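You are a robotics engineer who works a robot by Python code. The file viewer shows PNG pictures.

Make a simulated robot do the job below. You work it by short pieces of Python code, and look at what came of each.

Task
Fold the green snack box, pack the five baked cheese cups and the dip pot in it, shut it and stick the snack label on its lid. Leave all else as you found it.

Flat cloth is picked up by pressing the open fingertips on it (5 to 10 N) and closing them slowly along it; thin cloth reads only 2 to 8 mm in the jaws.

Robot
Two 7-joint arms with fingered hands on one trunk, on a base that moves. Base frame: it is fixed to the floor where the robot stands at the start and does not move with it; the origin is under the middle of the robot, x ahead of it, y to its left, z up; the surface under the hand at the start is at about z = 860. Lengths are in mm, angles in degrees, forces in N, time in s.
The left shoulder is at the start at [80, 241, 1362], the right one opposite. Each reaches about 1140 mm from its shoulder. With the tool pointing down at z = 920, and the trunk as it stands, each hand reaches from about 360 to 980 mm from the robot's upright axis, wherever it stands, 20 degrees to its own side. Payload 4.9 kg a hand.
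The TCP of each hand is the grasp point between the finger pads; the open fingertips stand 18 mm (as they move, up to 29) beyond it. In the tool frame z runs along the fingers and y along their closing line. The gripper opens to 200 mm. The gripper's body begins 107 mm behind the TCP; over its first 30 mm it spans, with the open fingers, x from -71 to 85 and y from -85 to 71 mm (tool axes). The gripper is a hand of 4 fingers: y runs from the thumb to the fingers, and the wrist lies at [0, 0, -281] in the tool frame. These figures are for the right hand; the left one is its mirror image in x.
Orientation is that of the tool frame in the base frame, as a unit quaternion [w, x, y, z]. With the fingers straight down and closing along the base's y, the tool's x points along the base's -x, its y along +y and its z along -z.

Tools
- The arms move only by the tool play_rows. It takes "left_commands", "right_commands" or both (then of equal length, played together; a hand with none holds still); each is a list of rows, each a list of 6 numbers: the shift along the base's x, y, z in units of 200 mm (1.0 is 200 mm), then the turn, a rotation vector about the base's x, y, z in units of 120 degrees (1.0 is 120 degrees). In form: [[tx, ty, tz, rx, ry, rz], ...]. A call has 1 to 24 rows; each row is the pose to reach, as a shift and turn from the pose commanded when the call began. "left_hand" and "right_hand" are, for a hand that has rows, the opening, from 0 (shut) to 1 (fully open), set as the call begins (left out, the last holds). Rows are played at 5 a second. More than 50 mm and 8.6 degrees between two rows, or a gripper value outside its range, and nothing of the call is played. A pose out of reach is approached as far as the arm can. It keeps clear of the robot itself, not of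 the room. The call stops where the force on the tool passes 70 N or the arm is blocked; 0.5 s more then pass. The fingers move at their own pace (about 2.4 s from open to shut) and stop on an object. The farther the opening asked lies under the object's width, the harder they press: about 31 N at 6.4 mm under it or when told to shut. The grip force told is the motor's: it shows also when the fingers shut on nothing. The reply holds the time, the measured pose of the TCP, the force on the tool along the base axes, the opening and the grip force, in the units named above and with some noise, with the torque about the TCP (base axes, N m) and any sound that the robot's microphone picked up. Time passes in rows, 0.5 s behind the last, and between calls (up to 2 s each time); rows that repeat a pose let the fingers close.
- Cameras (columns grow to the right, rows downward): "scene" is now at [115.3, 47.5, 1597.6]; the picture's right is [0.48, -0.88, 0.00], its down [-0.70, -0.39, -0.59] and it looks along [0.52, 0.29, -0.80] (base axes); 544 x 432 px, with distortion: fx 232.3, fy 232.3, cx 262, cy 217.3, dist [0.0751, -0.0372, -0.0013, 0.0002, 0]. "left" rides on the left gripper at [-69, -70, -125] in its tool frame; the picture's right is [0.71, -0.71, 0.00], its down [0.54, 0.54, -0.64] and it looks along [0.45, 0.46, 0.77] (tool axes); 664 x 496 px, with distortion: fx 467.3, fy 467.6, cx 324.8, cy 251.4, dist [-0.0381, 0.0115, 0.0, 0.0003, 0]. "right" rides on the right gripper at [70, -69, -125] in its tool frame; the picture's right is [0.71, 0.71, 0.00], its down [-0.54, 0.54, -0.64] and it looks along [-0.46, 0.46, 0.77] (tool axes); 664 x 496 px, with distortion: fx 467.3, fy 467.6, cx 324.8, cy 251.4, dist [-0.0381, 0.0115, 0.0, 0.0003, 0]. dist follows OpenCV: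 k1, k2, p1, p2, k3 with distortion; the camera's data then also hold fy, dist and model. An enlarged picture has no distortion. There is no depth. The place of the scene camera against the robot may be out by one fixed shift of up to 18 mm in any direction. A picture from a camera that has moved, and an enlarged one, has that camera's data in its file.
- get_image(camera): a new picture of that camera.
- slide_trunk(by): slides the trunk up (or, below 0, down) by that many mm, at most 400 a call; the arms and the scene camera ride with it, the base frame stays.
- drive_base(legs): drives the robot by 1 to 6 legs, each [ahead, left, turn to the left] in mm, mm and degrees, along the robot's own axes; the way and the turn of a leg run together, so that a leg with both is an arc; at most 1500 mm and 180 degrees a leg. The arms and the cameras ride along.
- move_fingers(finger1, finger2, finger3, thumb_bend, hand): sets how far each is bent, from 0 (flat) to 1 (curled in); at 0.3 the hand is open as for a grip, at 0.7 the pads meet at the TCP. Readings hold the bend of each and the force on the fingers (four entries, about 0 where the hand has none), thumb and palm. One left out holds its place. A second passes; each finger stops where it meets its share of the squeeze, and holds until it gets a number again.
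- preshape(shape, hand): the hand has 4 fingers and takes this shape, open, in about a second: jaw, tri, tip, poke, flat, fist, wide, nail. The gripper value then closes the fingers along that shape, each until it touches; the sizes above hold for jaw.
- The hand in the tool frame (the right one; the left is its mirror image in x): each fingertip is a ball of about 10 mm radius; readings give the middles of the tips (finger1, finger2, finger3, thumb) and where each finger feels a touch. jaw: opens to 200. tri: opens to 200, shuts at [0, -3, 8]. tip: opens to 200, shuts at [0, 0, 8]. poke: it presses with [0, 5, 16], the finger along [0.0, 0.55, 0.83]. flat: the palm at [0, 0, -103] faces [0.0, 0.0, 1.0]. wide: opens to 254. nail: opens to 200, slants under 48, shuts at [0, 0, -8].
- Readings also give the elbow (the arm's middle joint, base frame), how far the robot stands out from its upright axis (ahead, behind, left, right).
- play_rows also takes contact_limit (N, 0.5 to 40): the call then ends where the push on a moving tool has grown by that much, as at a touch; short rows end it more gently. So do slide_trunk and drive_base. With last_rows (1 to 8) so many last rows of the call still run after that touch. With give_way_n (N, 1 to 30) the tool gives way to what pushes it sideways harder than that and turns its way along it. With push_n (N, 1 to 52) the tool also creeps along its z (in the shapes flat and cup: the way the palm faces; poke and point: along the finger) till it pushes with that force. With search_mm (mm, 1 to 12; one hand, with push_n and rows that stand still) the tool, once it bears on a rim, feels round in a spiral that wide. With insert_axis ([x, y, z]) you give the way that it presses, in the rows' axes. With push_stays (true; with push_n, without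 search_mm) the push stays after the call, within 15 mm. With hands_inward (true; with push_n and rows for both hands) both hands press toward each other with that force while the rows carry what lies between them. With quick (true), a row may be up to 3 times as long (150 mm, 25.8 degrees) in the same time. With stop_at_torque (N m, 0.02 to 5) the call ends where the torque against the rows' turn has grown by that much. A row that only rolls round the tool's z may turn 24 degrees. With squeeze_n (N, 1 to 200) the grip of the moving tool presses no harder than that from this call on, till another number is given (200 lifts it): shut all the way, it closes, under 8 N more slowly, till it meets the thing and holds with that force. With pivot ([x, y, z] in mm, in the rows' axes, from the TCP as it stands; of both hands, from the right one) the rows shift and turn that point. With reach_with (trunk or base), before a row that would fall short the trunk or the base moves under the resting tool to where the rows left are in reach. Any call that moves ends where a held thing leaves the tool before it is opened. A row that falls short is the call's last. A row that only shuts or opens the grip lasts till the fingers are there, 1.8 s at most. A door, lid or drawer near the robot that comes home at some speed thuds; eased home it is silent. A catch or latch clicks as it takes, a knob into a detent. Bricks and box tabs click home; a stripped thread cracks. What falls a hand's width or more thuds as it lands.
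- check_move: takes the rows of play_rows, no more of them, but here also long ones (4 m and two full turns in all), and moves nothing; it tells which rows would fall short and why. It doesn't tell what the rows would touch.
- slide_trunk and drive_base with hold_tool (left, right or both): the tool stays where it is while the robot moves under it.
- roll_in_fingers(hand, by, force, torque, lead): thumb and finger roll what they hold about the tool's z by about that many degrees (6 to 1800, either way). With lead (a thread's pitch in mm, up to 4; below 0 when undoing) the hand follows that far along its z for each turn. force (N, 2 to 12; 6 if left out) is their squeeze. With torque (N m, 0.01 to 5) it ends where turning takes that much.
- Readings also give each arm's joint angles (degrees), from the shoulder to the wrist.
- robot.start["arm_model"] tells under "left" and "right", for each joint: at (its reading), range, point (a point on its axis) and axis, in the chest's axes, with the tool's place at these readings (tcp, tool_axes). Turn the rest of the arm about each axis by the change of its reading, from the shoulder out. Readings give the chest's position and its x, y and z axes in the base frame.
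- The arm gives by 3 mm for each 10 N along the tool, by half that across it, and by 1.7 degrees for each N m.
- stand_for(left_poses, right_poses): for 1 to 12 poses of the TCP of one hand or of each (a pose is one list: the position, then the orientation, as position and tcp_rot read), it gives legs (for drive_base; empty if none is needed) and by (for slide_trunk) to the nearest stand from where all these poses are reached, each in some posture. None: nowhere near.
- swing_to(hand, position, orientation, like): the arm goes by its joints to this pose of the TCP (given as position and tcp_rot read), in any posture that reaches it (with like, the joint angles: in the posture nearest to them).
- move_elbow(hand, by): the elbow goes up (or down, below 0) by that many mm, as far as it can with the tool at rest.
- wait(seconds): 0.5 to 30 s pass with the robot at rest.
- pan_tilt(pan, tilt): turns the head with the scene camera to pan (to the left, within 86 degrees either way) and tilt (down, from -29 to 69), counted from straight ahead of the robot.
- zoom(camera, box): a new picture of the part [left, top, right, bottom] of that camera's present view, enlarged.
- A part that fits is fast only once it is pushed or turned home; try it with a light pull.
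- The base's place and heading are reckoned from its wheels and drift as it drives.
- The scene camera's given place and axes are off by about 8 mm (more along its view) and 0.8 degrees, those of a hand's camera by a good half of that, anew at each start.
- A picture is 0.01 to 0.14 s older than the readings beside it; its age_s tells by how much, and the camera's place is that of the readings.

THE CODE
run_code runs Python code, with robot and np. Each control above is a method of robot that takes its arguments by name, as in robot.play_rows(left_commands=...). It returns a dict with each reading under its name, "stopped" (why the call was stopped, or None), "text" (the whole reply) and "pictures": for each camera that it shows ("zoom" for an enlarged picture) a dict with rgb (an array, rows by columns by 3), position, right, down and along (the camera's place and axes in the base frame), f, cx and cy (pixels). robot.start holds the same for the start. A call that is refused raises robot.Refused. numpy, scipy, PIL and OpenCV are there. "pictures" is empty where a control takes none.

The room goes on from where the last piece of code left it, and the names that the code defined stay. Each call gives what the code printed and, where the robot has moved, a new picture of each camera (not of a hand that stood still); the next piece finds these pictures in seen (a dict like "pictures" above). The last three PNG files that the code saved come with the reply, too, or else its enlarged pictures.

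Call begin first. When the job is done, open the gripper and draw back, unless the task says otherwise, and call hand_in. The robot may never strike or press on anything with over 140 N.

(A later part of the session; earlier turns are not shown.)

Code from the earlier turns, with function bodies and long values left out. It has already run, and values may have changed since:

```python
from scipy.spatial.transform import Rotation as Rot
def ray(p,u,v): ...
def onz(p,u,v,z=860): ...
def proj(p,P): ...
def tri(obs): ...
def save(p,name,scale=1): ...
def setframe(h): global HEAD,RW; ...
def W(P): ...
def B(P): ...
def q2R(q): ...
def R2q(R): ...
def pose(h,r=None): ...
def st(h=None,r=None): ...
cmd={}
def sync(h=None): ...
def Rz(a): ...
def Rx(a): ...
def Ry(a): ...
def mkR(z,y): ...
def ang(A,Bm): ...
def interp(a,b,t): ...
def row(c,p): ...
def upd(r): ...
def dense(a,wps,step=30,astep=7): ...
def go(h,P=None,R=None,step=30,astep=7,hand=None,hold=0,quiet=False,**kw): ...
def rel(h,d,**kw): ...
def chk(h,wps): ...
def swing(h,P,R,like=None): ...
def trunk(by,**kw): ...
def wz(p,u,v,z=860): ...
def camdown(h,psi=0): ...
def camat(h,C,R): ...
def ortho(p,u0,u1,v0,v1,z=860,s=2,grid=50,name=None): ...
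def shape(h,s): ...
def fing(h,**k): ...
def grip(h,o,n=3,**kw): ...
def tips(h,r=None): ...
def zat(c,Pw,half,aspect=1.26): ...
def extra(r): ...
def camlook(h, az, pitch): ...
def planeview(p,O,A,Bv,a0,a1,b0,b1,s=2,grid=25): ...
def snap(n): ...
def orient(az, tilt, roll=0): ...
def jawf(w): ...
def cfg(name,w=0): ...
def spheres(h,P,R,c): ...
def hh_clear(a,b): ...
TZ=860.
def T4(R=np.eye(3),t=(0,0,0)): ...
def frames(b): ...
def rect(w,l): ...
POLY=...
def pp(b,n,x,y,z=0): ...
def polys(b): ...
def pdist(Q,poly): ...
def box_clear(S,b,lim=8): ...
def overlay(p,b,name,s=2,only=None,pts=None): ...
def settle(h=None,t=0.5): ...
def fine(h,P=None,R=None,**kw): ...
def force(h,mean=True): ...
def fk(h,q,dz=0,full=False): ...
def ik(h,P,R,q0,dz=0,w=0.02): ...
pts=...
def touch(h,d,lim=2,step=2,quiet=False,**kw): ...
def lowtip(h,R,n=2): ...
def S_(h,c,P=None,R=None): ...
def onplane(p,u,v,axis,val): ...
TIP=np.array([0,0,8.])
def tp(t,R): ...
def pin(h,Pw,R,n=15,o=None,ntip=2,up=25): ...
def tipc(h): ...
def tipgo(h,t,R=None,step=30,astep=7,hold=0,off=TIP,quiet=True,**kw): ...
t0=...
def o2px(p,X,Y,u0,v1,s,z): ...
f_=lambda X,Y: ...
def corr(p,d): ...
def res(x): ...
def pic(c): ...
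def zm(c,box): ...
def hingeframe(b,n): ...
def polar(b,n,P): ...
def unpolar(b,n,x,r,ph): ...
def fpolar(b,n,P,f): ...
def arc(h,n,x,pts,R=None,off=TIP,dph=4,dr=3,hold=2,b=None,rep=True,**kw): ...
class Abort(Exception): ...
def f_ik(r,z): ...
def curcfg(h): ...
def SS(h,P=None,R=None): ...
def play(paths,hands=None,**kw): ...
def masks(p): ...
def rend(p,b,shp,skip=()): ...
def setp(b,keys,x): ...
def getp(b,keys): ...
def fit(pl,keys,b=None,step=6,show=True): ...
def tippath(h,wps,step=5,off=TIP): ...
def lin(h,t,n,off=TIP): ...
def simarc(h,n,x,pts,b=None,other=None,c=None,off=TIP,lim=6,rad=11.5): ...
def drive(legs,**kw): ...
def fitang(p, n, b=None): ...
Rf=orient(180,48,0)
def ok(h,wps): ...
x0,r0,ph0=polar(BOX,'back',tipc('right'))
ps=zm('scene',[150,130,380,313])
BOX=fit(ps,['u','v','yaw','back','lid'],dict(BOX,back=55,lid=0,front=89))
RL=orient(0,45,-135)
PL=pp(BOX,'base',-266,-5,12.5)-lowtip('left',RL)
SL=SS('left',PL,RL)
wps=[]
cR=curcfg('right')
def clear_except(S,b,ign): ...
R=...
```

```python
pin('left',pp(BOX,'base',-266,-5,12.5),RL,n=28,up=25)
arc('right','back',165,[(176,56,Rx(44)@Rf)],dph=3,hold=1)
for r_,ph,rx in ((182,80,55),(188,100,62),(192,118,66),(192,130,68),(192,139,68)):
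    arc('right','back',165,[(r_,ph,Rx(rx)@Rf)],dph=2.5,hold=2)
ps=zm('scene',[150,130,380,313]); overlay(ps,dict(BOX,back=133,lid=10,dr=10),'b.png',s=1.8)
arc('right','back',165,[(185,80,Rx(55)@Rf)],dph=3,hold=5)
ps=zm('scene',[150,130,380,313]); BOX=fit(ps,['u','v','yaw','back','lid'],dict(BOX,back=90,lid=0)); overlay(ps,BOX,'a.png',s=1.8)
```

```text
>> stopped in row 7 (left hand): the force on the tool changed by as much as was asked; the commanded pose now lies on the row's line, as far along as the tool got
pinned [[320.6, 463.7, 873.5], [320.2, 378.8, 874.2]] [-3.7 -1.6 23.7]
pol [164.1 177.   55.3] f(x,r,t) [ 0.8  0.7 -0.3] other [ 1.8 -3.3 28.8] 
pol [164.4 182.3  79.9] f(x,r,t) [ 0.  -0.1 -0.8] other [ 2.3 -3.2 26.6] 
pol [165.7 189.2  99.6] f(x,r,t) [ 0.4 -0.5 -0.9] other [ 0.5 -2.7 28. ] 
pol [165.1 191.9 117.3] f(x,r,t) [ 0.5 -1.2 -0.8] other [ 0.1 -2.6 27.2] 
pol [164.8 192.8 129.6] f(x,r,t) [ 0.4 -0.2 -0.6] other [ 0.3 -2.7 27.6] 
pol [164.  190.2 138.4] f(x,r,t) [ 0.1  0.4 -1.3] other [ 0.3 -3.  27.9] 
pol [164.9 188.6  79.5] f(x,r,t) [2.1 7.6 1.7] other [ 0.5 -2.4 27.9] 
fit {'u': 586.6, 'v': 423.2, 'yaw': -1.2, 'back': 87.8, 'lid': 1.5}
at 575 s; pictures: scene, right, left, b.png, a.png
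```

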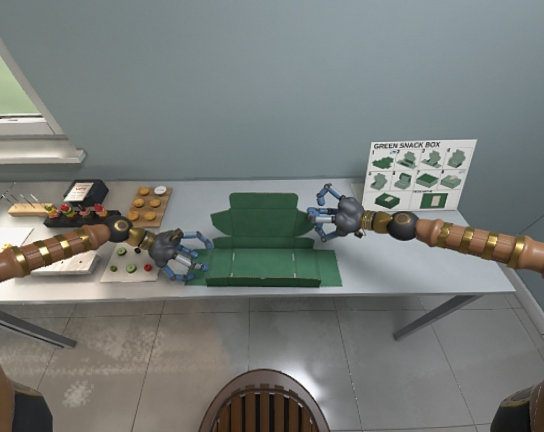

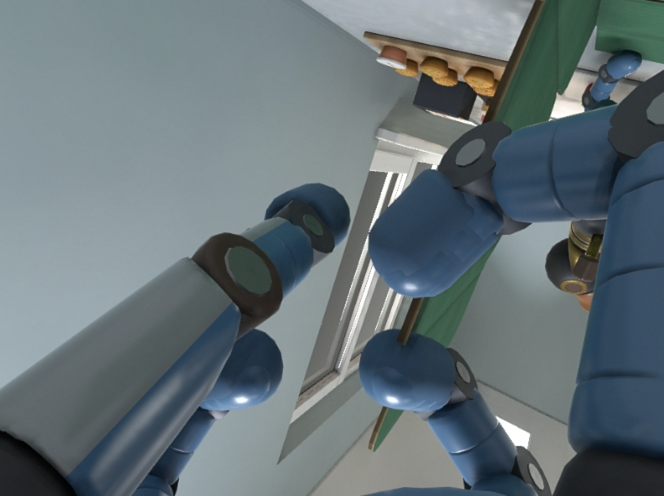

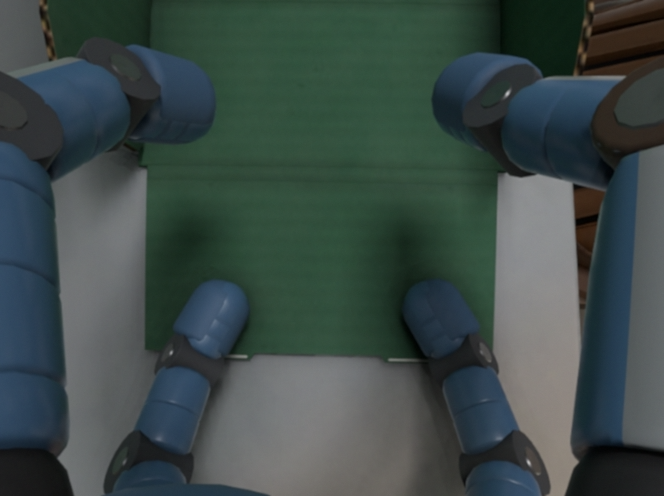

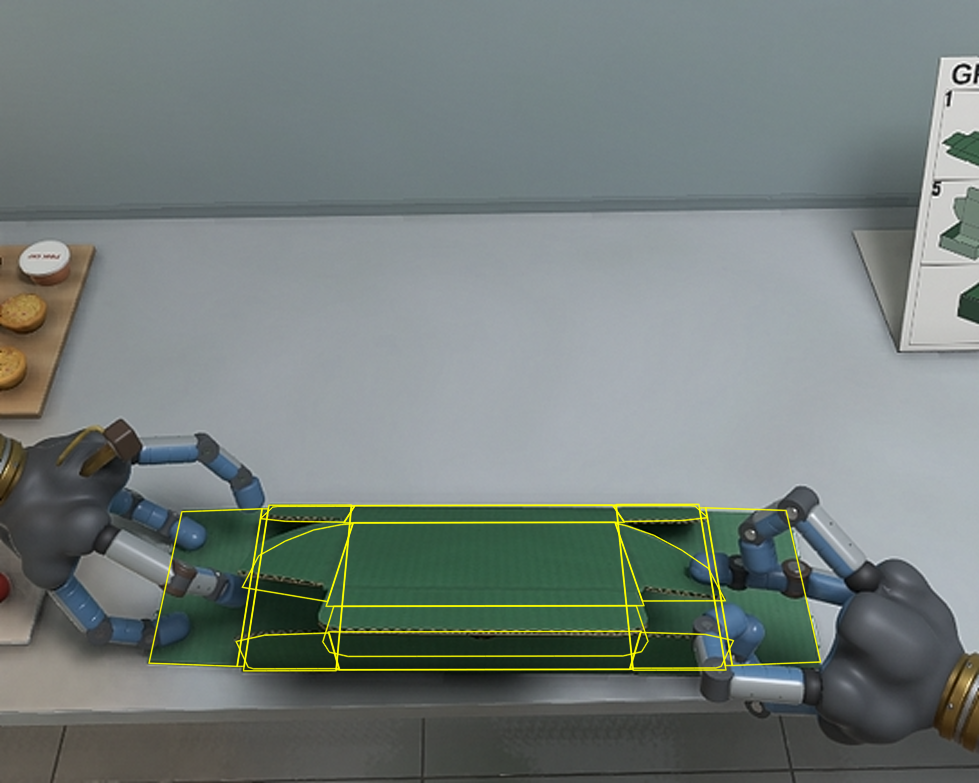

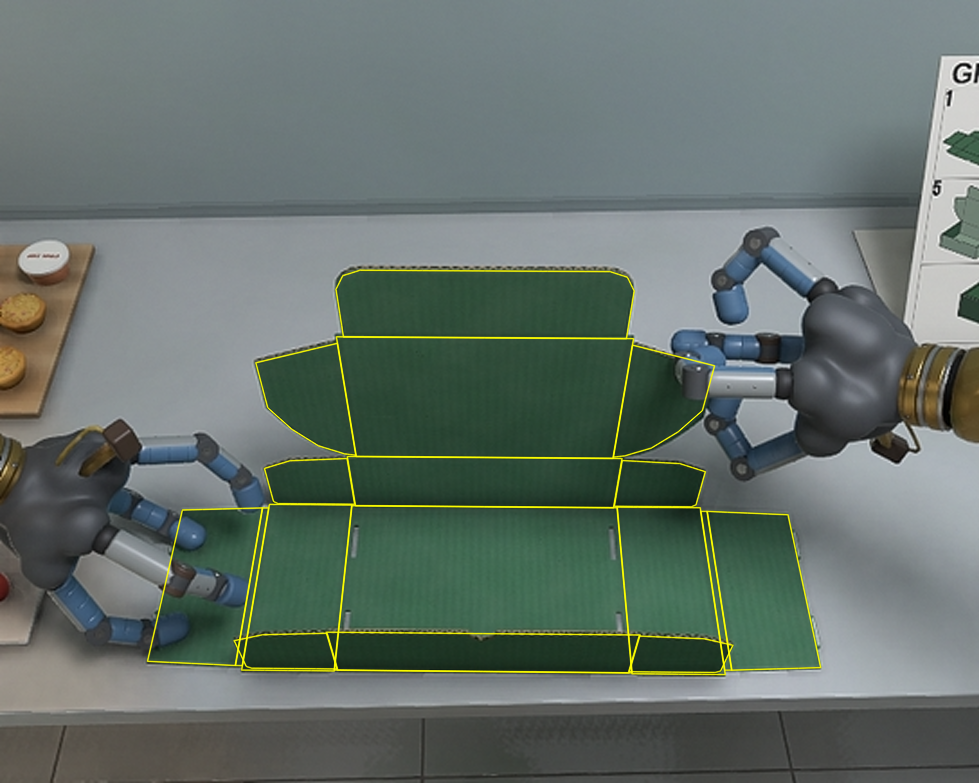

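```python
rel('right',[6,0,14],step=4,hold=1,quiet=True); print(force('right'))
rel('right',[60,0,10],step=10,hold=1,quiet=True); print(force('right'))
settle(t=6)
ps=zm('scene',[150,130,380,313]); BOX=fit(ps,['u','v','yaw','back','lid'],dict(BOX)); overlay(ps,BOX,'a.png',s=1.8)
```

```text
[ 0.7 -0.1  1.1]
[-0.4  0.3 -0.7]
fit {'u': 586.6, 'v': 423.2, 'yaw': -1.1, 'back': 87.8, 'lid': 1.9}
at 584 s; pictures: scene, right, a.png
```

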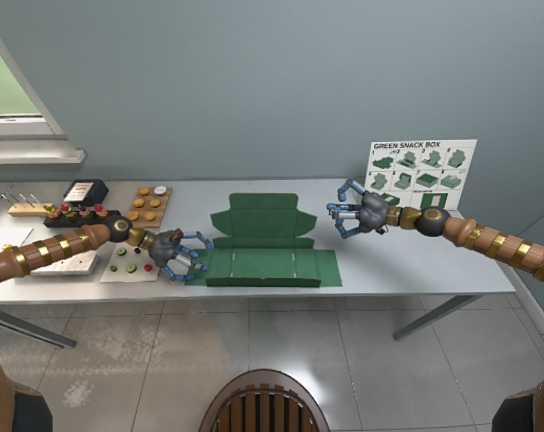

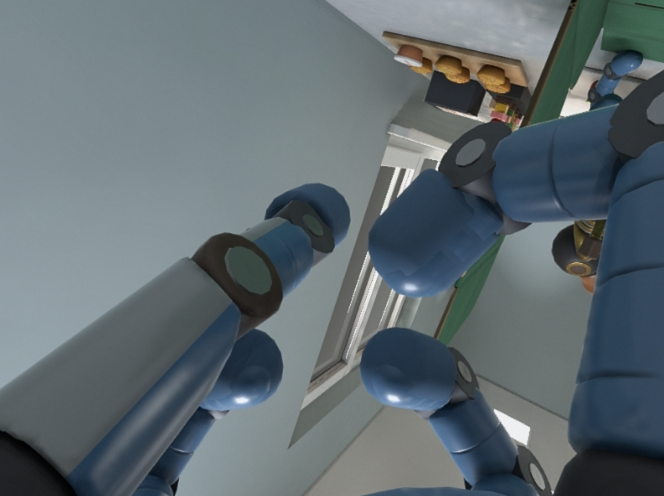

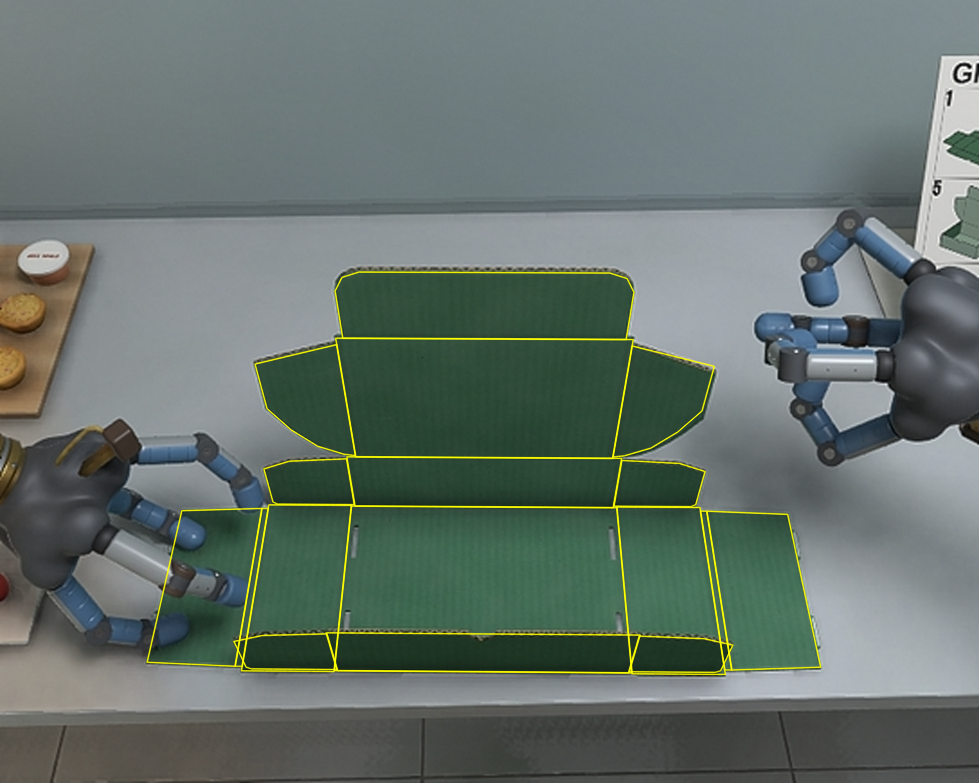

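```python
def ori(sg,az,tilt,roll=0): return Rz(BOX['yaw'])@(orient(az,tilt,roll) if sg>0 else orient(180-az,tilt,-roll))
def simpath(h,n,x,pts,c,other=None,ign=('thd',),b=None,lead=11.5,off=TIP):
    b=b or BOX;wps=[]
    for r_,ph,R in pts:
        t=unpolar(b,n,x,r_,ph);P=t-R@off;wps.append((P,R));bb=dict(b);bb[n]=max(b[n],ph+np.degrees(np.arcsin(min(1,lead/r_))))
        S=spheres(h,P,R,c);print(' ',r_,ph,t,clear_except(S,bb,[(n,list(ign))]),hh_clear(S,other) if other else '')
    return wps
RP=ori(1,180,0,0)@np.eye(3); RP=Rz(BOX['yaw'])@orient(0,0,45)
PP=pp(BOX,'base',-25,-3,12.5)+[0,0,8]; SP=spheres('left',PP,RP,cfg('jaw',70)); print(box_clear(SP,BOX,20))
efr=[(58,-28,ori(1,115,45)),(58,-12,ori(1,115,45)),(58,30,ori(1,130,45)),(58,60,ori(1,150,45)),(58,90,ori(1,170,45)),(58,113,ori(1,185,45))]
w1=simpath('right','efr',46,efr,cR,SP); print(chk('right',w1).split('\n')[0])
b2=dict(BOX,efr=88)
for roll in (0,45):
    ebr=[(100,-12,ori(1,190,55,roll)),(68,-12,ori(1,190,55,roll)),(64,15,ori(1,190,55,roll)),(60,45,ori(1,190,52,roll)),(58,75,ori(1,180,48,roll)),(58,95,ori(1,170,45,roll)),(58,113,ori(1,160,45,roll))]
    w2=simpath('right','ebr',-42,ebr,cR,SP,b=b2); print(chk('right',w2).split('\n')[0])
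```

```text
{'base': (0.0, 'f1d'), 'front': (14.9, 'f1p'), 'lid': (18.3, 'palm'), 'table': (3.0, 'f1d')}
  58 -28 [759.1 310.1 907. ] (31.3, 'efr', 'f2d') (np.float64(126.3), 'f1m', 'f2p')
  58 -12 [765.  325.1 907.3] (20.9, 'efr', 'thm') (np.float64(120.5), 'f1m', 'f2p')
  58 30 [759.3 366.3 908. ] (22.6, 'efr', 'thm') (np.float64(109.9), 'f2p', 'palm')
  58 60 [738.5 387.9 908.4] (14.0, 'front', 'f1m') (np.float64(82.9), 'f2p', 'palm')
  58 90 [709.6 396.3 908.5] (4.0, 'front', 'f1m') (np.float64(51.8), 'f2p', 'palm')
  58 113 [686.9 392.1 908.4] (-3.7, 'front', 'f1m') (np.float64(30.7), 'f2p', 'palm')
every row is in reach
  100 -12 [809.9 523.1 902.7] (31.2, 'dr', 'f2p') (np.float64(181.6), 'f2m', 'f3p')
  68 -12 [778.5 517.  902.9] (2.3, 'dr', 'f2p') (np.float64(150.4), 'f2m', 'f3p')
  64 15 [773.2 486.4 904.1] (6.1, 'dr', 'f2p') (np.float64(139.8), 'thd', 'f3p')
  60 45 [753.3 461.  905.1] (21.1, 'ebr', 'thm') (np.float64(110.3), 'f2p', 'palm')
  58 75 [725.6 447.9 905.7] (18.8, 'dr', 'f3m') (np.float64(73.4), 'f2p', 'palm')
  58 95 [705.6 446.6 905.7] (-2.4, 'efr', 'f1m') (np.float64(48.7), 'f2p', 'palm')
  58 113 [688.  451.3 905.6] (0.1, 'efr', 'f1d') (np.float64(35.1), 'f2p', 'palm')
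every row is in reach
  100 -12 [809.9 523.1 902.7] (16.5, 'table', 'f3p') (np.float64(182.0), 'thd', 'f3p')
  68 -12 [778.5 517.  902.9] (3.2, 'ebr', 'thm') (np.float64(150.5), 'thd', 'f3p')
  64 15 [773.2 486.4 904.1] (6.7, 'ebr', 'thm') (np.float64(139.8), 'thd', 'f3p')
  60 45 [753.3 461.  905.1] (-6.9, 'dr', 'f2m') (np.float64(119.8), 'thd', 'f3p')
  58 75 [725.6 447.9 905.7] (-12.4, 'dr', 'f2m') (np.float64(91.4), 'f1m', 'palm')
  58 95 [705.6 446.6 905.7] (-10.1, 'dr', 'f2p') (np.float64(57.3), 'f1p', 'palm')
  58 113 [688.  451.3 905.6] (-11.6, 'dr', 'f2m') (np.float64(28.7), 'f1p', 'palm')
every row is in reach
at 584 s; pictures: scene
```

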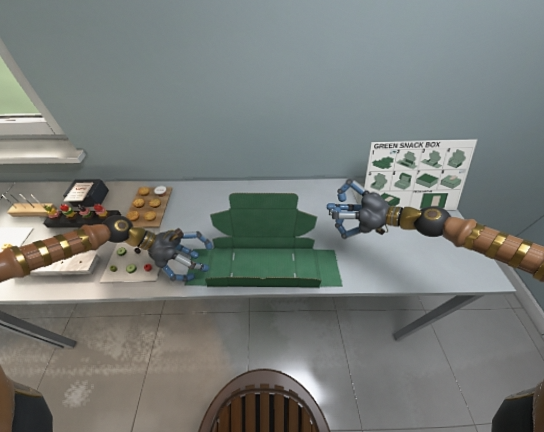

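```python
def optpath(h,sg,states,c,other,azs,tilts,rolls,ign,off=TIP,want=14,wrot=0.04,pref=None):
    # states: list of (tip, box)
    G=[(a,t,r) for a in azs for t in tilts for r in rolls];Rs=[ori(sg,*g) for g in G]
    Q=Rot.from_matrix(np.array(Rs)).as_quat();D=np.degrees(2*np.arccos(np.clip(np.abs(Q@Q.T),0,1)))
    C=[];CL=[]
    for t,b in states:
        F=frames(b);cl=[]
        S0=spheres(h,np.zeros(3),np.eye(3),c);N=np.array(S0[2])
        X=np.einsum('gij,kj->gki',np.array(Rs),S0[0]-off)+t;flat=X.reshape(-1,3);rad=np.tile(S0[1],len(G));NN=np.tile(N,len(G))
        d=np.where(flat[:,1]+rad<313,999,flat[:,2]-rad-TZ)
        for pn,parts in ign:
            if pn in('table','*'): d=np.where(np.isin(NN,parts),99,d)
        for n in POLY:
            L=(flat-F[n][:3,3])@F[n][:3,:3];dd=np.hypot(pdist(L[:,:2],POLY[n]),L[:,2])-rad-1.5
            for pn,parts in ign:
                if pn==n or pn=='*': dd=np.where(np.isin(NN,parts),99,dd)
            d=np.minimum(d,dd)
        if other is not None:
            from scipy.spatial.distance import cdist
            d=np.minimum(d,(cdist(flat,other[0])-other[1]).min(1)-rad)
        cl=d.reshape(len(G),-1).min(1);CL.append(cl)
        cc=np.maximum(0,want-cl)**2*0.3
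        if pref is not None: cc=cc+pref(np.array(G,float))
        C.append(cc)
    acc=C[0].copy();bk=[]
    for k in range(1,len(C)):
        M=acc[:,None]+wrot*D**2/10;bk.append(M.argmin(0));acc=M.min(0)+C[k]
    i=acc.argmin();idx=[i]
    for bb in bk[::-1]: i=bb[i];idx.append(i)
    idx=idx[::-1]
    print([(G[i],round(float(CL[k][i]),1)) for k,i in enumerate(idx)])
    return [G[i] for i in idx]
def arcstates(n,x,pts,b=None,lead=11.5):
    b=b or BOX;return [(unpolar(b,n,x,r_,ph),dict(b,**{n:max(b[n],ph+np.degrees(np.arcsin(lead/r_)))})) for r_,ph in pts]
pf=[(58,-14),(58,10),(58,35),(58,60),(58,80),(58,98),(58,114)]
gf=optpath('right',1,arcstates('efr',50,pf),cR,SP,range(110,211,10),range(10,61,10),(-30,-15,0,15,30),[('efr',['thd'])])
pb=[(100,-12),(70,-12),(66,10),(62,35),(60,60),(60,80),(60,98),(60,114)]
gb=optpath('right',1,arcstates('ebr',-45,pb,b2),cR,SP,range(140,211,10),range(20,71,10),(-30,-15,0,15,30),[('ebr',['thd'])])
```

```text
[((130, 50, -30), 15.0), ((140, 50, -30), 16.1), ((150, 50, -30), 19.8), ((160, 50, -30), 22.1), ((170, 50, -30), 22.8), ((180, 50, -30), 20.2), ((190, 50, -30), 21.4)]
[((200, 60, -15), 14.0), ((200, 60, -15), 14.3), ((190, 60, -15), 14.9), ((180, 60, -15), 16.3), ((180, 60, -15), 16.9), ((180, 60, 0), 18.7), ((180, 60, 0), 10.6), ((170, 50, 15), 5.8)]
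at 584 s; pictures: none, as the robot has not moved
```

```python
def safe(h,wps,b=None,ign=(),lim=3,step=25,astep=7,run=True,c=None,hand=None,**kw):
    b=b or BOX;c=c or curcfg(h);d=dense(cmd[h],wps,step,astep)
    d0=clear_except(spheres(h,*cmd[h],c),b,list(ign))[0]
    for i,(P,R) in enumerate(d):
        cl=clear_except(spheres(h,P,R,c),b,list(ign))
        if cl[0]<min(lim,d0-0.5): raise Abort('box clearance %s at %s'%(cl,P))
    a=cmd[h];ww=[]
    for w in wps:
        a=(a[0] if w[0] is None else np.array(w[0],float),a[1] if w[1] is None else w[1]);ww.append(a)
    ok(h,ww)
    if run: return play({h:d},{h:hand} if hand is not None else None,**kw)
sync('left'); rel('left',[0,0,20],quiet=True)
safe('left',[([320,400,1010],RL),([380,380,1010],orient(0,20,-45)),([450,390,1000],RP),(PP+[0,0,110],RP)],hand=0.35)
pin('left',pp(BOX,'base',-25,-3,12.5),RP,n=25,ntip=4,up=25)
pts=[(r_,ph,ori(1,*g)) for (r_,ph),g in zip(pf,gf)]
t0=unpolar(BOX,'efr',50,62,-30);R=pts[0][2]
sync('right'); safe('right',[(tp([880,420,1030],R),R),(tp(t0+[40,-10,40],R),R),(tp(t0,R),R)])
fine('right',quiet=True)
for k in (1,3,5,6):
    arc('right','efr',50,pts[:k+1] if k==1 else pts[k-1:k+1] if k<6 else pts[6:],hold=2)
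arc('right','efr',50,[pts[5],pts[4],(58,60,pts[3][2])],hold=2)
ps=zm('scene',[230,200,370,311]); overlay(ps,dict(BOX,efr=90),'a.png',s=1.8); overlay(pic('left'),dict(BOX,efr=90),'b.png',s=1.4)
```

```text
Traceback (most recent call last):
  File "code72", line 14, in <module>
    safe('left',[([320,400,1010],RL),([380,380,1010],orient(0,20,-45)),([450,390,1000],RP),(PP+[0,0,110],RP)],hand=0.35)
    ~~~~^^^^^^^^^^^^^^^^^^^^^^^^^^^^^^^^^^^^^^^^^^^^^^^^^^^^^^^^^^^^^^^^^^^^^^^^^^^^^^^^^^^^^^^^^^^^^^^^^^^^^^^^^^^^^^^^
  File "code72", line 11, in safe
    ok(h,ww)
    ~~^^^^^^
  File "code58", line 6, in ok
    if not t.startswith('every'): raise Abort(t)
                                  ^^^^^^^^^^^^^^
Abort: left hand would fall short: row 3, 4 (row 3: joint 1, 6, 7 at its end (1 is at the shoulder); short by 19.0 mm and 71.0 degrees; another posture of the arm reaches the last pose; with reach_with the robot looks for a place from which the rows are in reach)
at 585 s; pictures: scene, left
```

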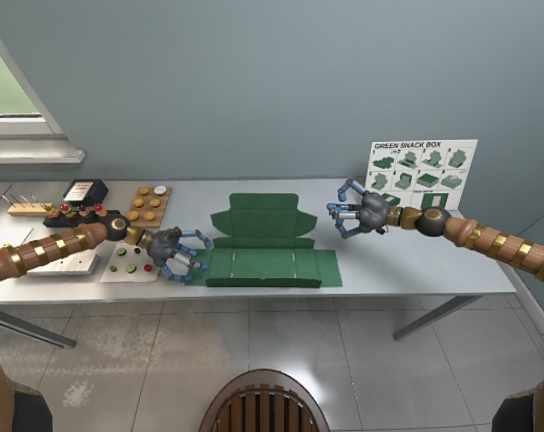

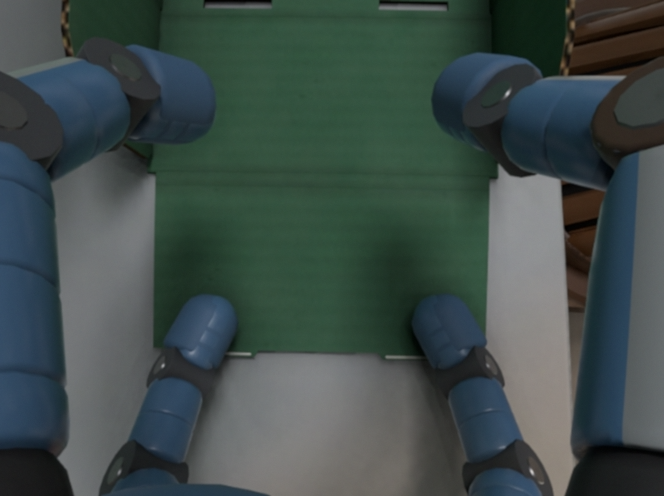

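```python
def chk(h,wps):
    a=cmd[h];wps=[(np.array(w[0],float),w[1]) for w in wps]
    for stp in (60,90,140,250,1000):
        d=dense(a,wps,stp,stp/3)
        if len(d)<=24: break
    else: d=wps[:24]
    rows=[];prev=np.zeros(3)
    for w in d:
        r_=row(a,w);rv=np.array(r_[3:]);n=np.linalg.norm(rv)
        if n>1e-6:
            alt=rv*(1-3/n)
            if np.linalg.norm(alt-prev)<np.linalg.norm(rv-prev): rv=alt
        prev=rv;rows.append(r_[:3]+[float(x) for x in rv])
    return robot.check_move(**{h+'_commands':rows})['text'].replace('\n',' (of %d rows)\n'%len(rows),1)
safe('left',[([320,400,1010],RL),([380,380,1010],orient(0,20,-45)),([450,390,1000],RP),(PP+[0,0,110],RP)],hand=0.35)
pin('left',pp(BOX,'base',-25,-3,12.5),RP,n=25,ntip=4,up=25)
pts=[(r_,ph,ori(1,*g)) for (r_,ph),g in zip(pf,gf)]
t0=unpolar(BOX,'efr',50,62,-30);R=pts[0][2]
sync('right'); safe('right',[(tp([880,420,1030],R),R),(tp(t0+[40,-10,40],R),R),(tp(t0,R),R)])
fine('right',quiet=True)
for sl_ in (pts[:2],pts[2:4],pts[4:6],pts[6:]):
    arc('right','efr',50,sl_,hold=2)
arc('right','efr',50,[pts[5],pts[4],(58,60,pts[3][2])],hold=2)
ps=zm('scene',[230,200,370,311]); overlay(ps,dict(BOX,efr=90),'a.png',s=1.8); overlay(pic('left'),dict(BOX,efr=90),'b.png',s=1.4)
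```

```text
>> stopped in row 6 (left hand): the force on the tool changed by as much as was asked; the commanded pose now lies on the row's line, as far along as the tool got
pinned [[531.2, 454.6, 873.3], [595.8, 453.3, 873.5], [531.1, 391.3, 873.9], [594.0, 390.6, 874.0]] [-2.  -0.1 21.9]
pol [50.1 58.8  8.6] f(x,r,t) [-1.   0.9 -5.2] other [-1.  -0.3 24.6] 
pol [53.  56.2 60.2] f(x,r,t) [-0.2  0.3 -0.9] other [-0.5  3.4 24.7] 
pol [52.7 57.7 98.1] f(x,r,t) [ 0.3 -0.3 -0.8] other [-1.5  2.9 25.6] 
pol [ 52.   58.7 114. ] f(x,r,t) [ 0.3 -0.4 -1. ] other [-1.6  2.  25.9] 
pol [52.  57.6 60.1] f(x,r,t) [-0.3  0.2 -0.1] other [-1.   2.  26.6]
at 626 s; pictures: scene, right, left, a.png, b.png
```

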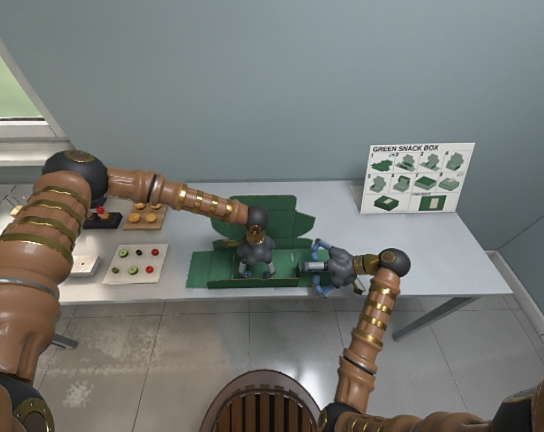

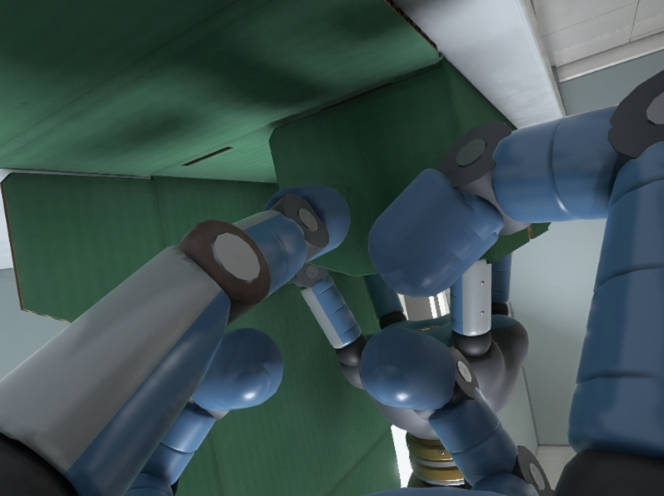

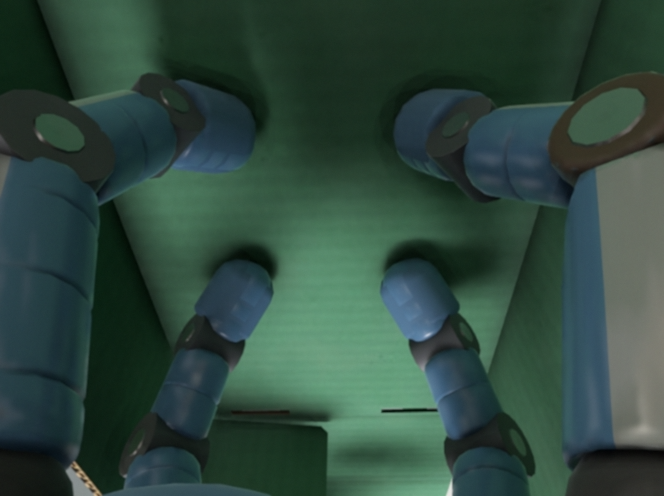

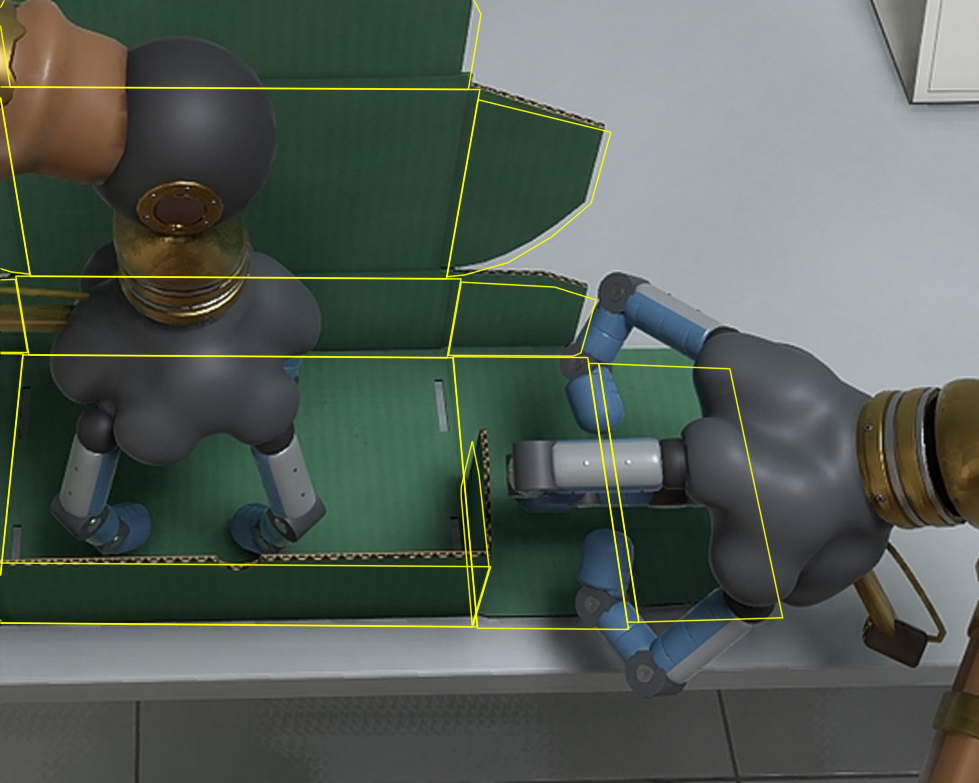

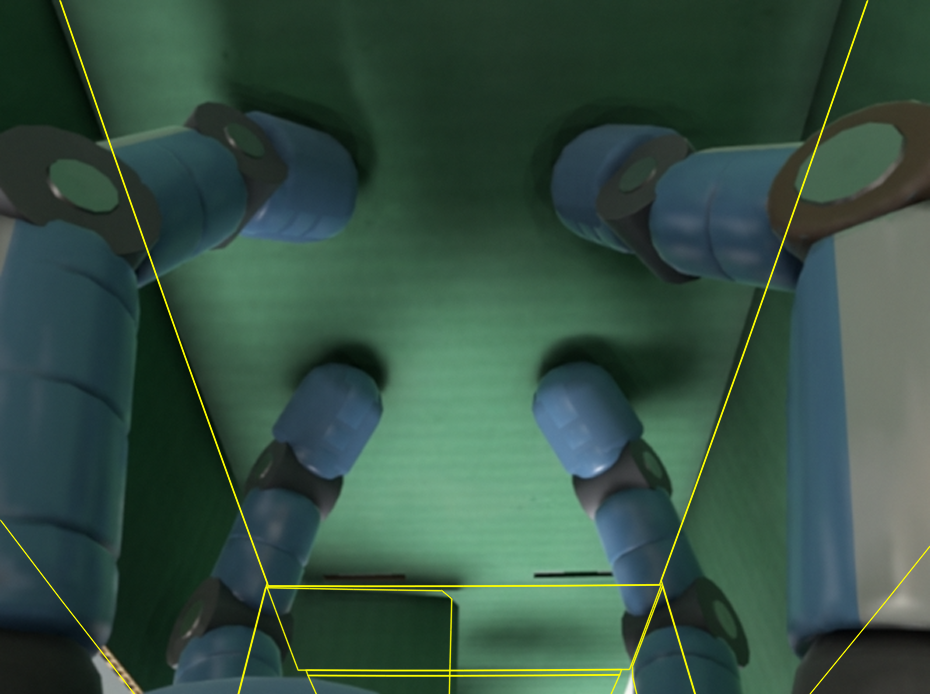

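```python
BOX['efr']=86
def refit(keys=('u','v','yaw'),box=(150,130,380,313),name='a.png',s=1.6,**kw):
    global BOX,ps
    ps=zm('scene',box); BOX=fit(ps,list(keys),dict(BOX,**kw)); overlay(ps,BOX,name,s=s)
pts=[(r_,ph,ori(1,*g)) for (r_,ph),g in zip(pb,gb)]
R=pts[0][2]
safe('right',[(tp([830,400,925],cmd['right'][1]),None),(tp([870,480,925],R),R)]); st('right')
refit(('u','v','yaw','back'))
pts=[(r_,ph,ori(1,*g)) for (r_,ph),g in zip(pb,gb)]
t0=unpolar(BOX,'ebr',-45,110,-14);R=pts[0][2]
safe('right',[(tp(t0,R),R)]); fine('right',quiet=True)
for sl_ in (pts[:2],pts[2:3],pts[3:5],pts[5:7],[(60,116,pts[7][2])]):
    arc('right','ebr',-45,sl_,hold=2)
arc('right','ebr',-45,[pts[6],pts[5],(62,62,pts[4][2])],hold=2)
ps=zm('scene',[230,200,370,311]); overlay(ps,dict(BOX,ebr=90),'a.png',s=1.8); overlay(pic('left'),dict(BOX,ebr=90),'b.png',s=1.4)
```

```text
right P [878.  483.4 930. ] z [-0.82, -0.28, -0.49] y [-0.37, -0.4, 0.84] F [-0.3 -0.3  0. ] w 0.1 g 0.0 J [54.1, 42.7, -63.1, 63.8, 95.1, -106.9, -118.8] elb [1064.6  147.1 1127.1]
fit {'u': 585.5, 'v': 427.0, 'yaw': 0.5, 'back': 87.8}
pol [-46.6  70.1 -11. ] f(x,r,t) [ 0.1 -0.1 -0.1] other [-0.1  0.7 23.9] 
pol [-46.7  66.9  11.2] f(x,r,t) [ 0.1  0.5 -0.3] other [-0.4  0.9 23.7] 
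pol [-46.   60.   60.9] f(x,r,t) [-0.5 -0.  -1.6] other [-0.9  0.7 24.8] 
pol [-45.   61.8  99.7] f(x,r,t) [-0.2 -0.2 -1.1] other [-0.2  0.6 24.2] 
pol [-44.9  60.7 116. ] f(x,r,t) [-0.9  0.2 -1.1] other [-0.2  0.5 23.8] 
pol [-46.2  62.7  61.6] f(x,r,t) [-0.1  0.  -0.4] other [-1.2  1.  24.6]
at 649 s; pictures: scene, right, a.png, b.png
```

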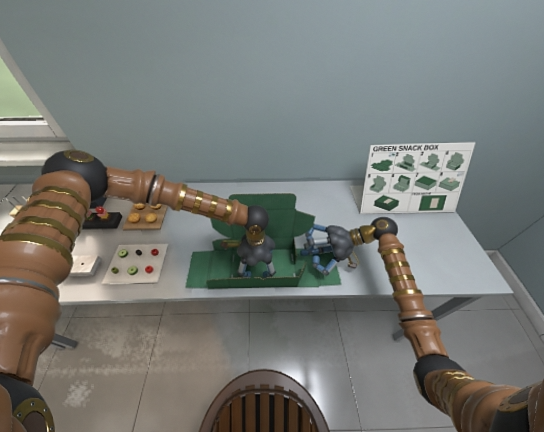

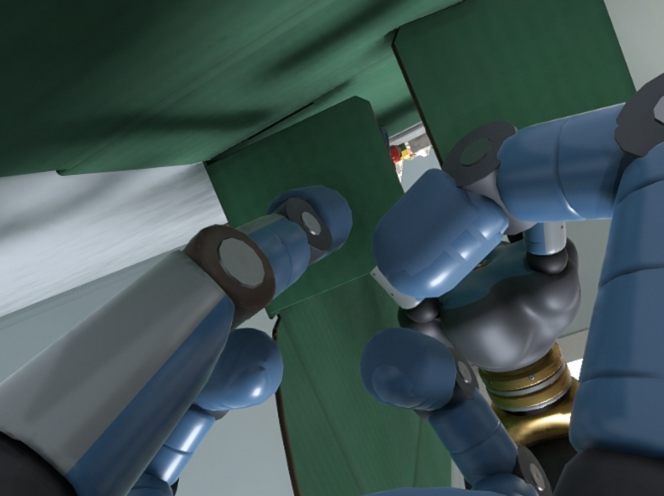

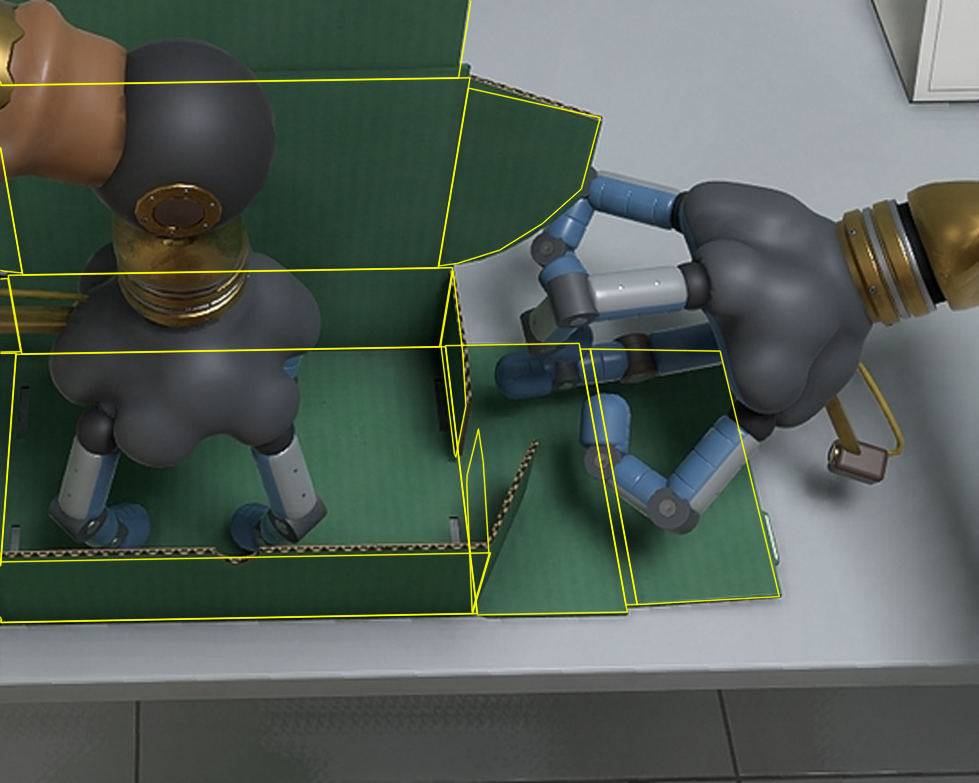

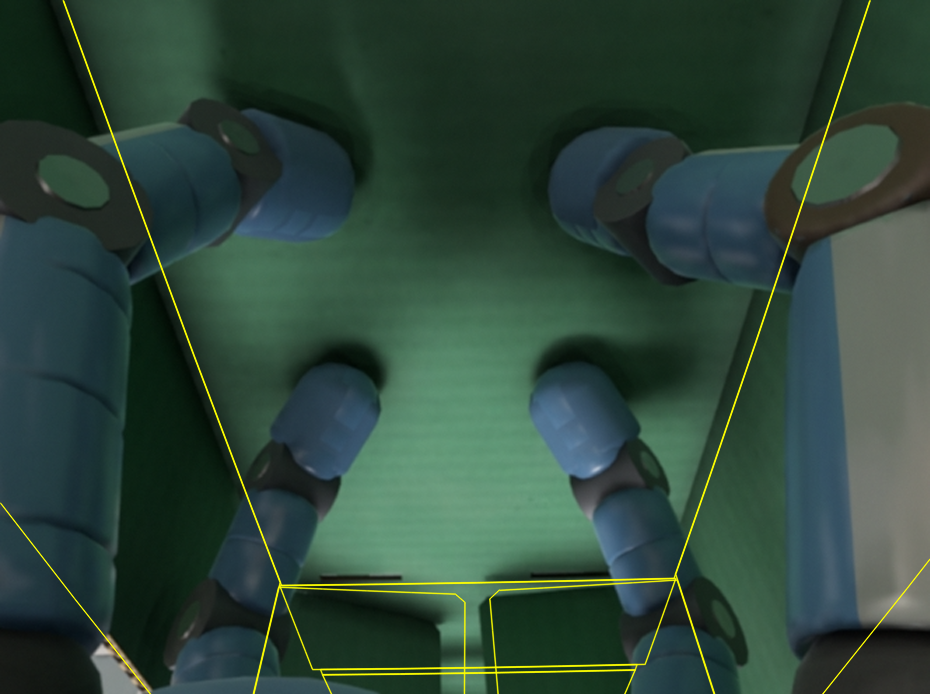

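```python
BOX['ebr']=88;BOX['efr']=62
pf2=[(58,30),(58,50),(58,70),(58,90),(58,105),(58,118)]
gf2=optpath('right',1,arcstates('efr',50,pf2),cR,SS('left'),range(130,211,10),range(20,61,10),(-45,-30,-15,0,15),[('efr',['thd'])])
pts=[(r_,ph,ori(1,*g)) for (r_,ph),g in zip(pf2,gf2)];R=pts[0][2]
safe('right',[(tp([815,460,915],cmd['right'][1]),None),(tp([830,380,920],R),R),(tp(unpolar(BOX,'efr',50,58,30),R),R)]); fine('right',quiet=True)
arc('right','efr',50,pts[1:4],hold=1);arc('right','efr',50,pts[4:],hold=3)
arc('right','efr',50,pts[4:0:-1],hold=2)
ps=zm('scene',[230,200,370,311]); overlay(ps,dict(BOX,efr=90),'a.png',s=1.8)
```

```text
[((170, 30, -45), 26.8), ((170, 30, -45), 14.0), ((170, 30, -45), 17.4), ((170, 30, -45), 17.3), ((170, 30, -45), 15.7), ((180, 30, -45), 13.8)]
pol [47.4 57.6 90. ] f(x,r,t) [ 0.3  1.  -0.1] other [-1.9  1.1 25.7] 
pol [ 48.   57.5 118.1] f(x,r,t) [-0.2 -0.3 -0.8] other [-2.1  0.4 25.5] 
pol [47.7 56.1 49.9] f(x,r,t) [-0.1  0.3  0.4] other [-1.2  0.5 25.3]
at 664 s; pictures: scene, right, a.png
```

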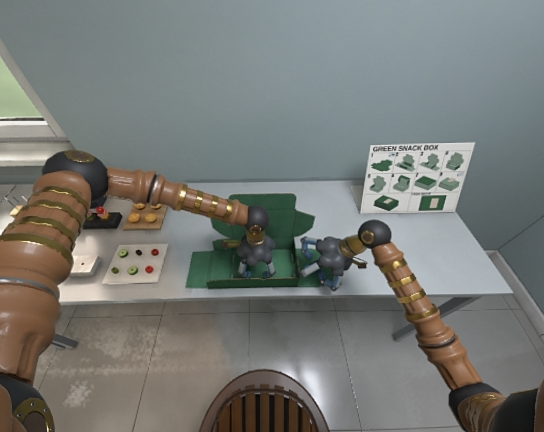

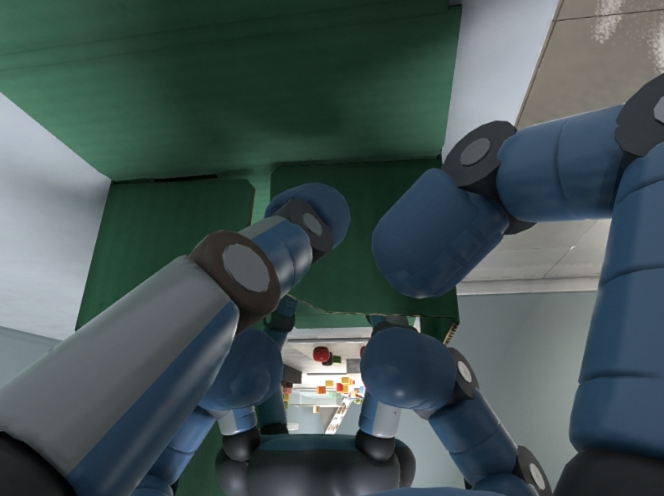

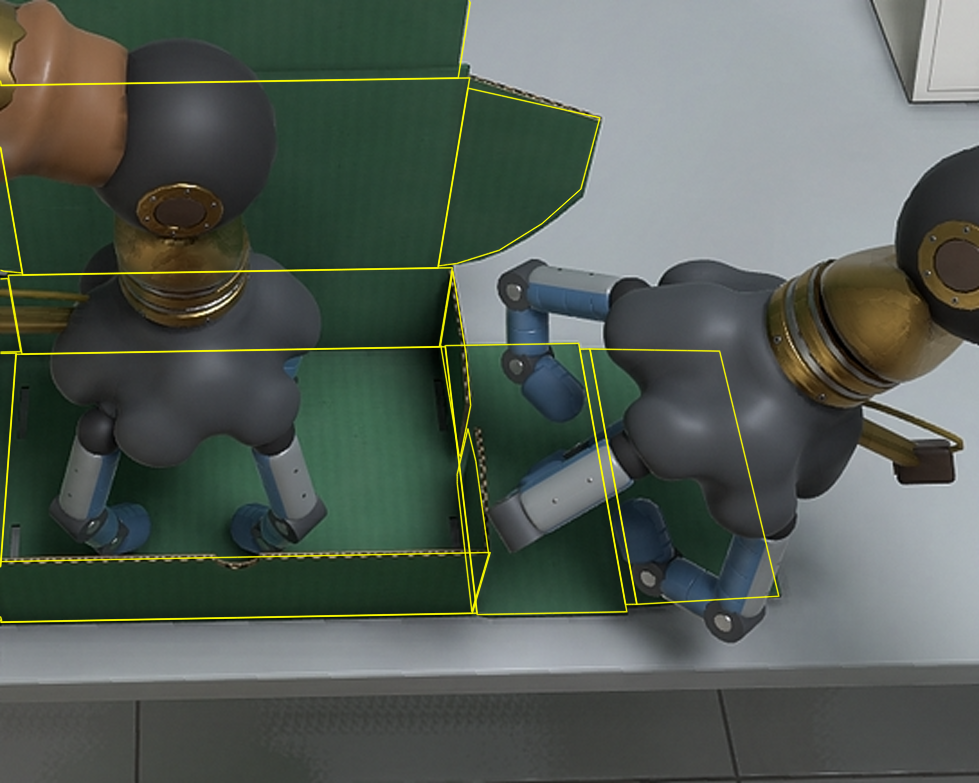

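```python
BOX['efr']=86;BOX['ebr']=89;BOX['front']=90
safe('right',[(tp([830,370,940],cmd['right'][1]),None),(tp([900,330,1020],orient(140,40,0)),orient(140,40,0))])
sync('left'); rel('left',[0,0,6],quiet=True)
c=BOX['c']; go('left',[c[0],c[1]-3,cmd['left'][0][2]],quiet=True)
go('left',[c[0],c[1]-62-8,cmd['left'][0][2]],step=4,hold=1)
rel('left',[0,6,0],quiet=True)
refit(('u','v','yaw','back'),box=(150,150,380,333),c=BOX['c']-[0,62])
```

```text
left P [584.4 355.9 882.6] z [-0.0, -0.0, -1.0] y [0.69, -0.72, 0.0] F [-1.5  5.1  9.3] w 71.2 g 0.1 J [22.9, 81.5, -122.0, 113.2, 67.7, -64.9, -36.5] elb [ 214.3  376.5 1352.9]
fit {'u': 584.8, 'v': 401.0, 'yaw': -0.7, 'back': 84.8}
at 673 s; pictures: scene, right, left, a.png
```

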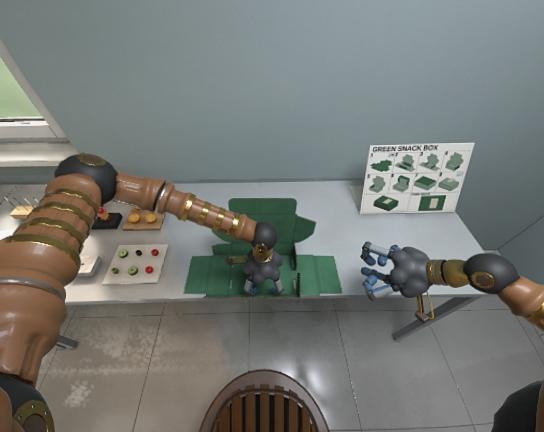

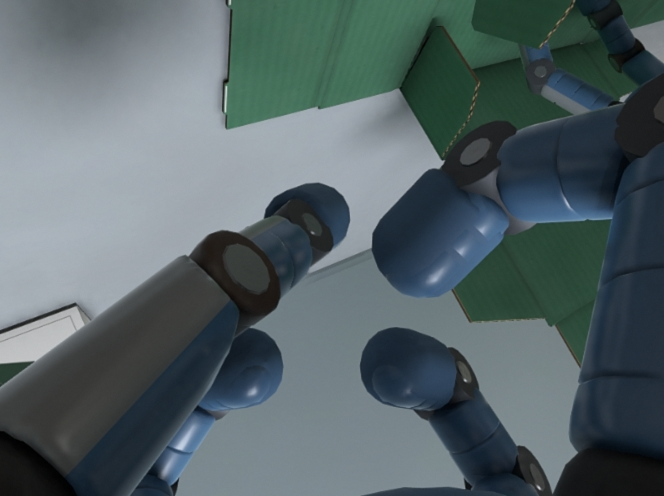

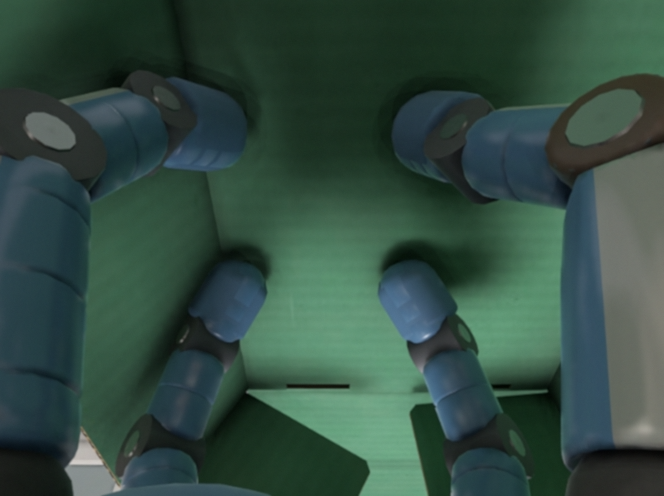

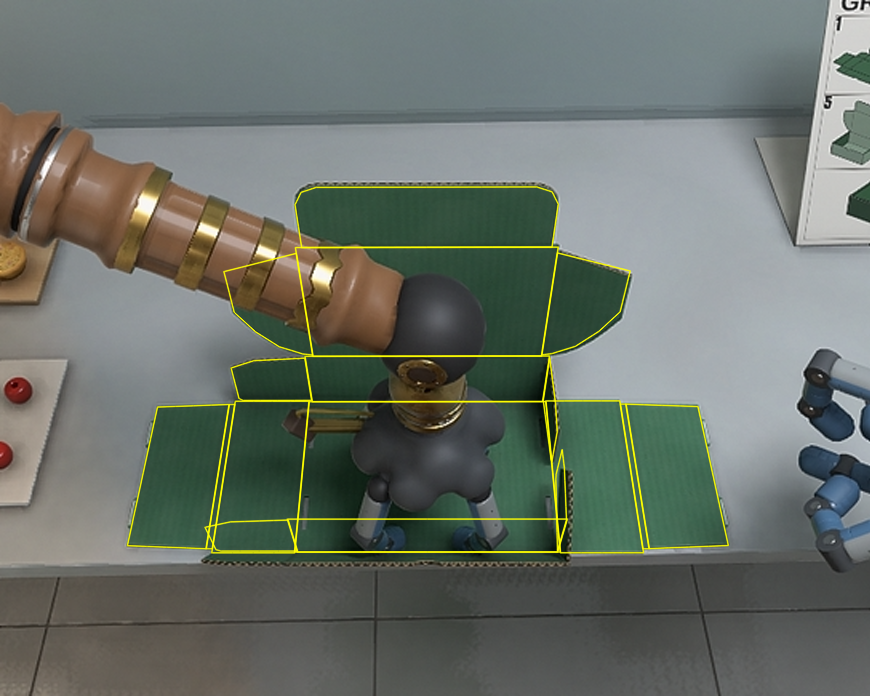

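```python
rel('left',[0,0,10],step=5,quiet=True); print(force('left'))
rel('left',[0,33,0],step=6,quiet=True); rel('left',[0,0,100],step=15,quiet=True); settle(); sync('left'); st('left')
ps=zm('scene',[180,190,350,325]); overlay(ps,dict(BOX,front=75),'a.png',s=1.8)
pr=pic('right')
```

```text
[-0.8  0.5  0.6]
left P [583.1 394.7 988.2] z [-0.0, 0.01, -1.0] y [0.69, -0.72, -0.0] F [-0.   0.6 -0.2] w 71.2 g 0.0 J [25.3, 90.8, -112.8, 116.7, 79.6, -69.5, -41.1] elb [ 197.9  377.6 1424.1]
at 678 s; pictures: scene, left, a.png
```

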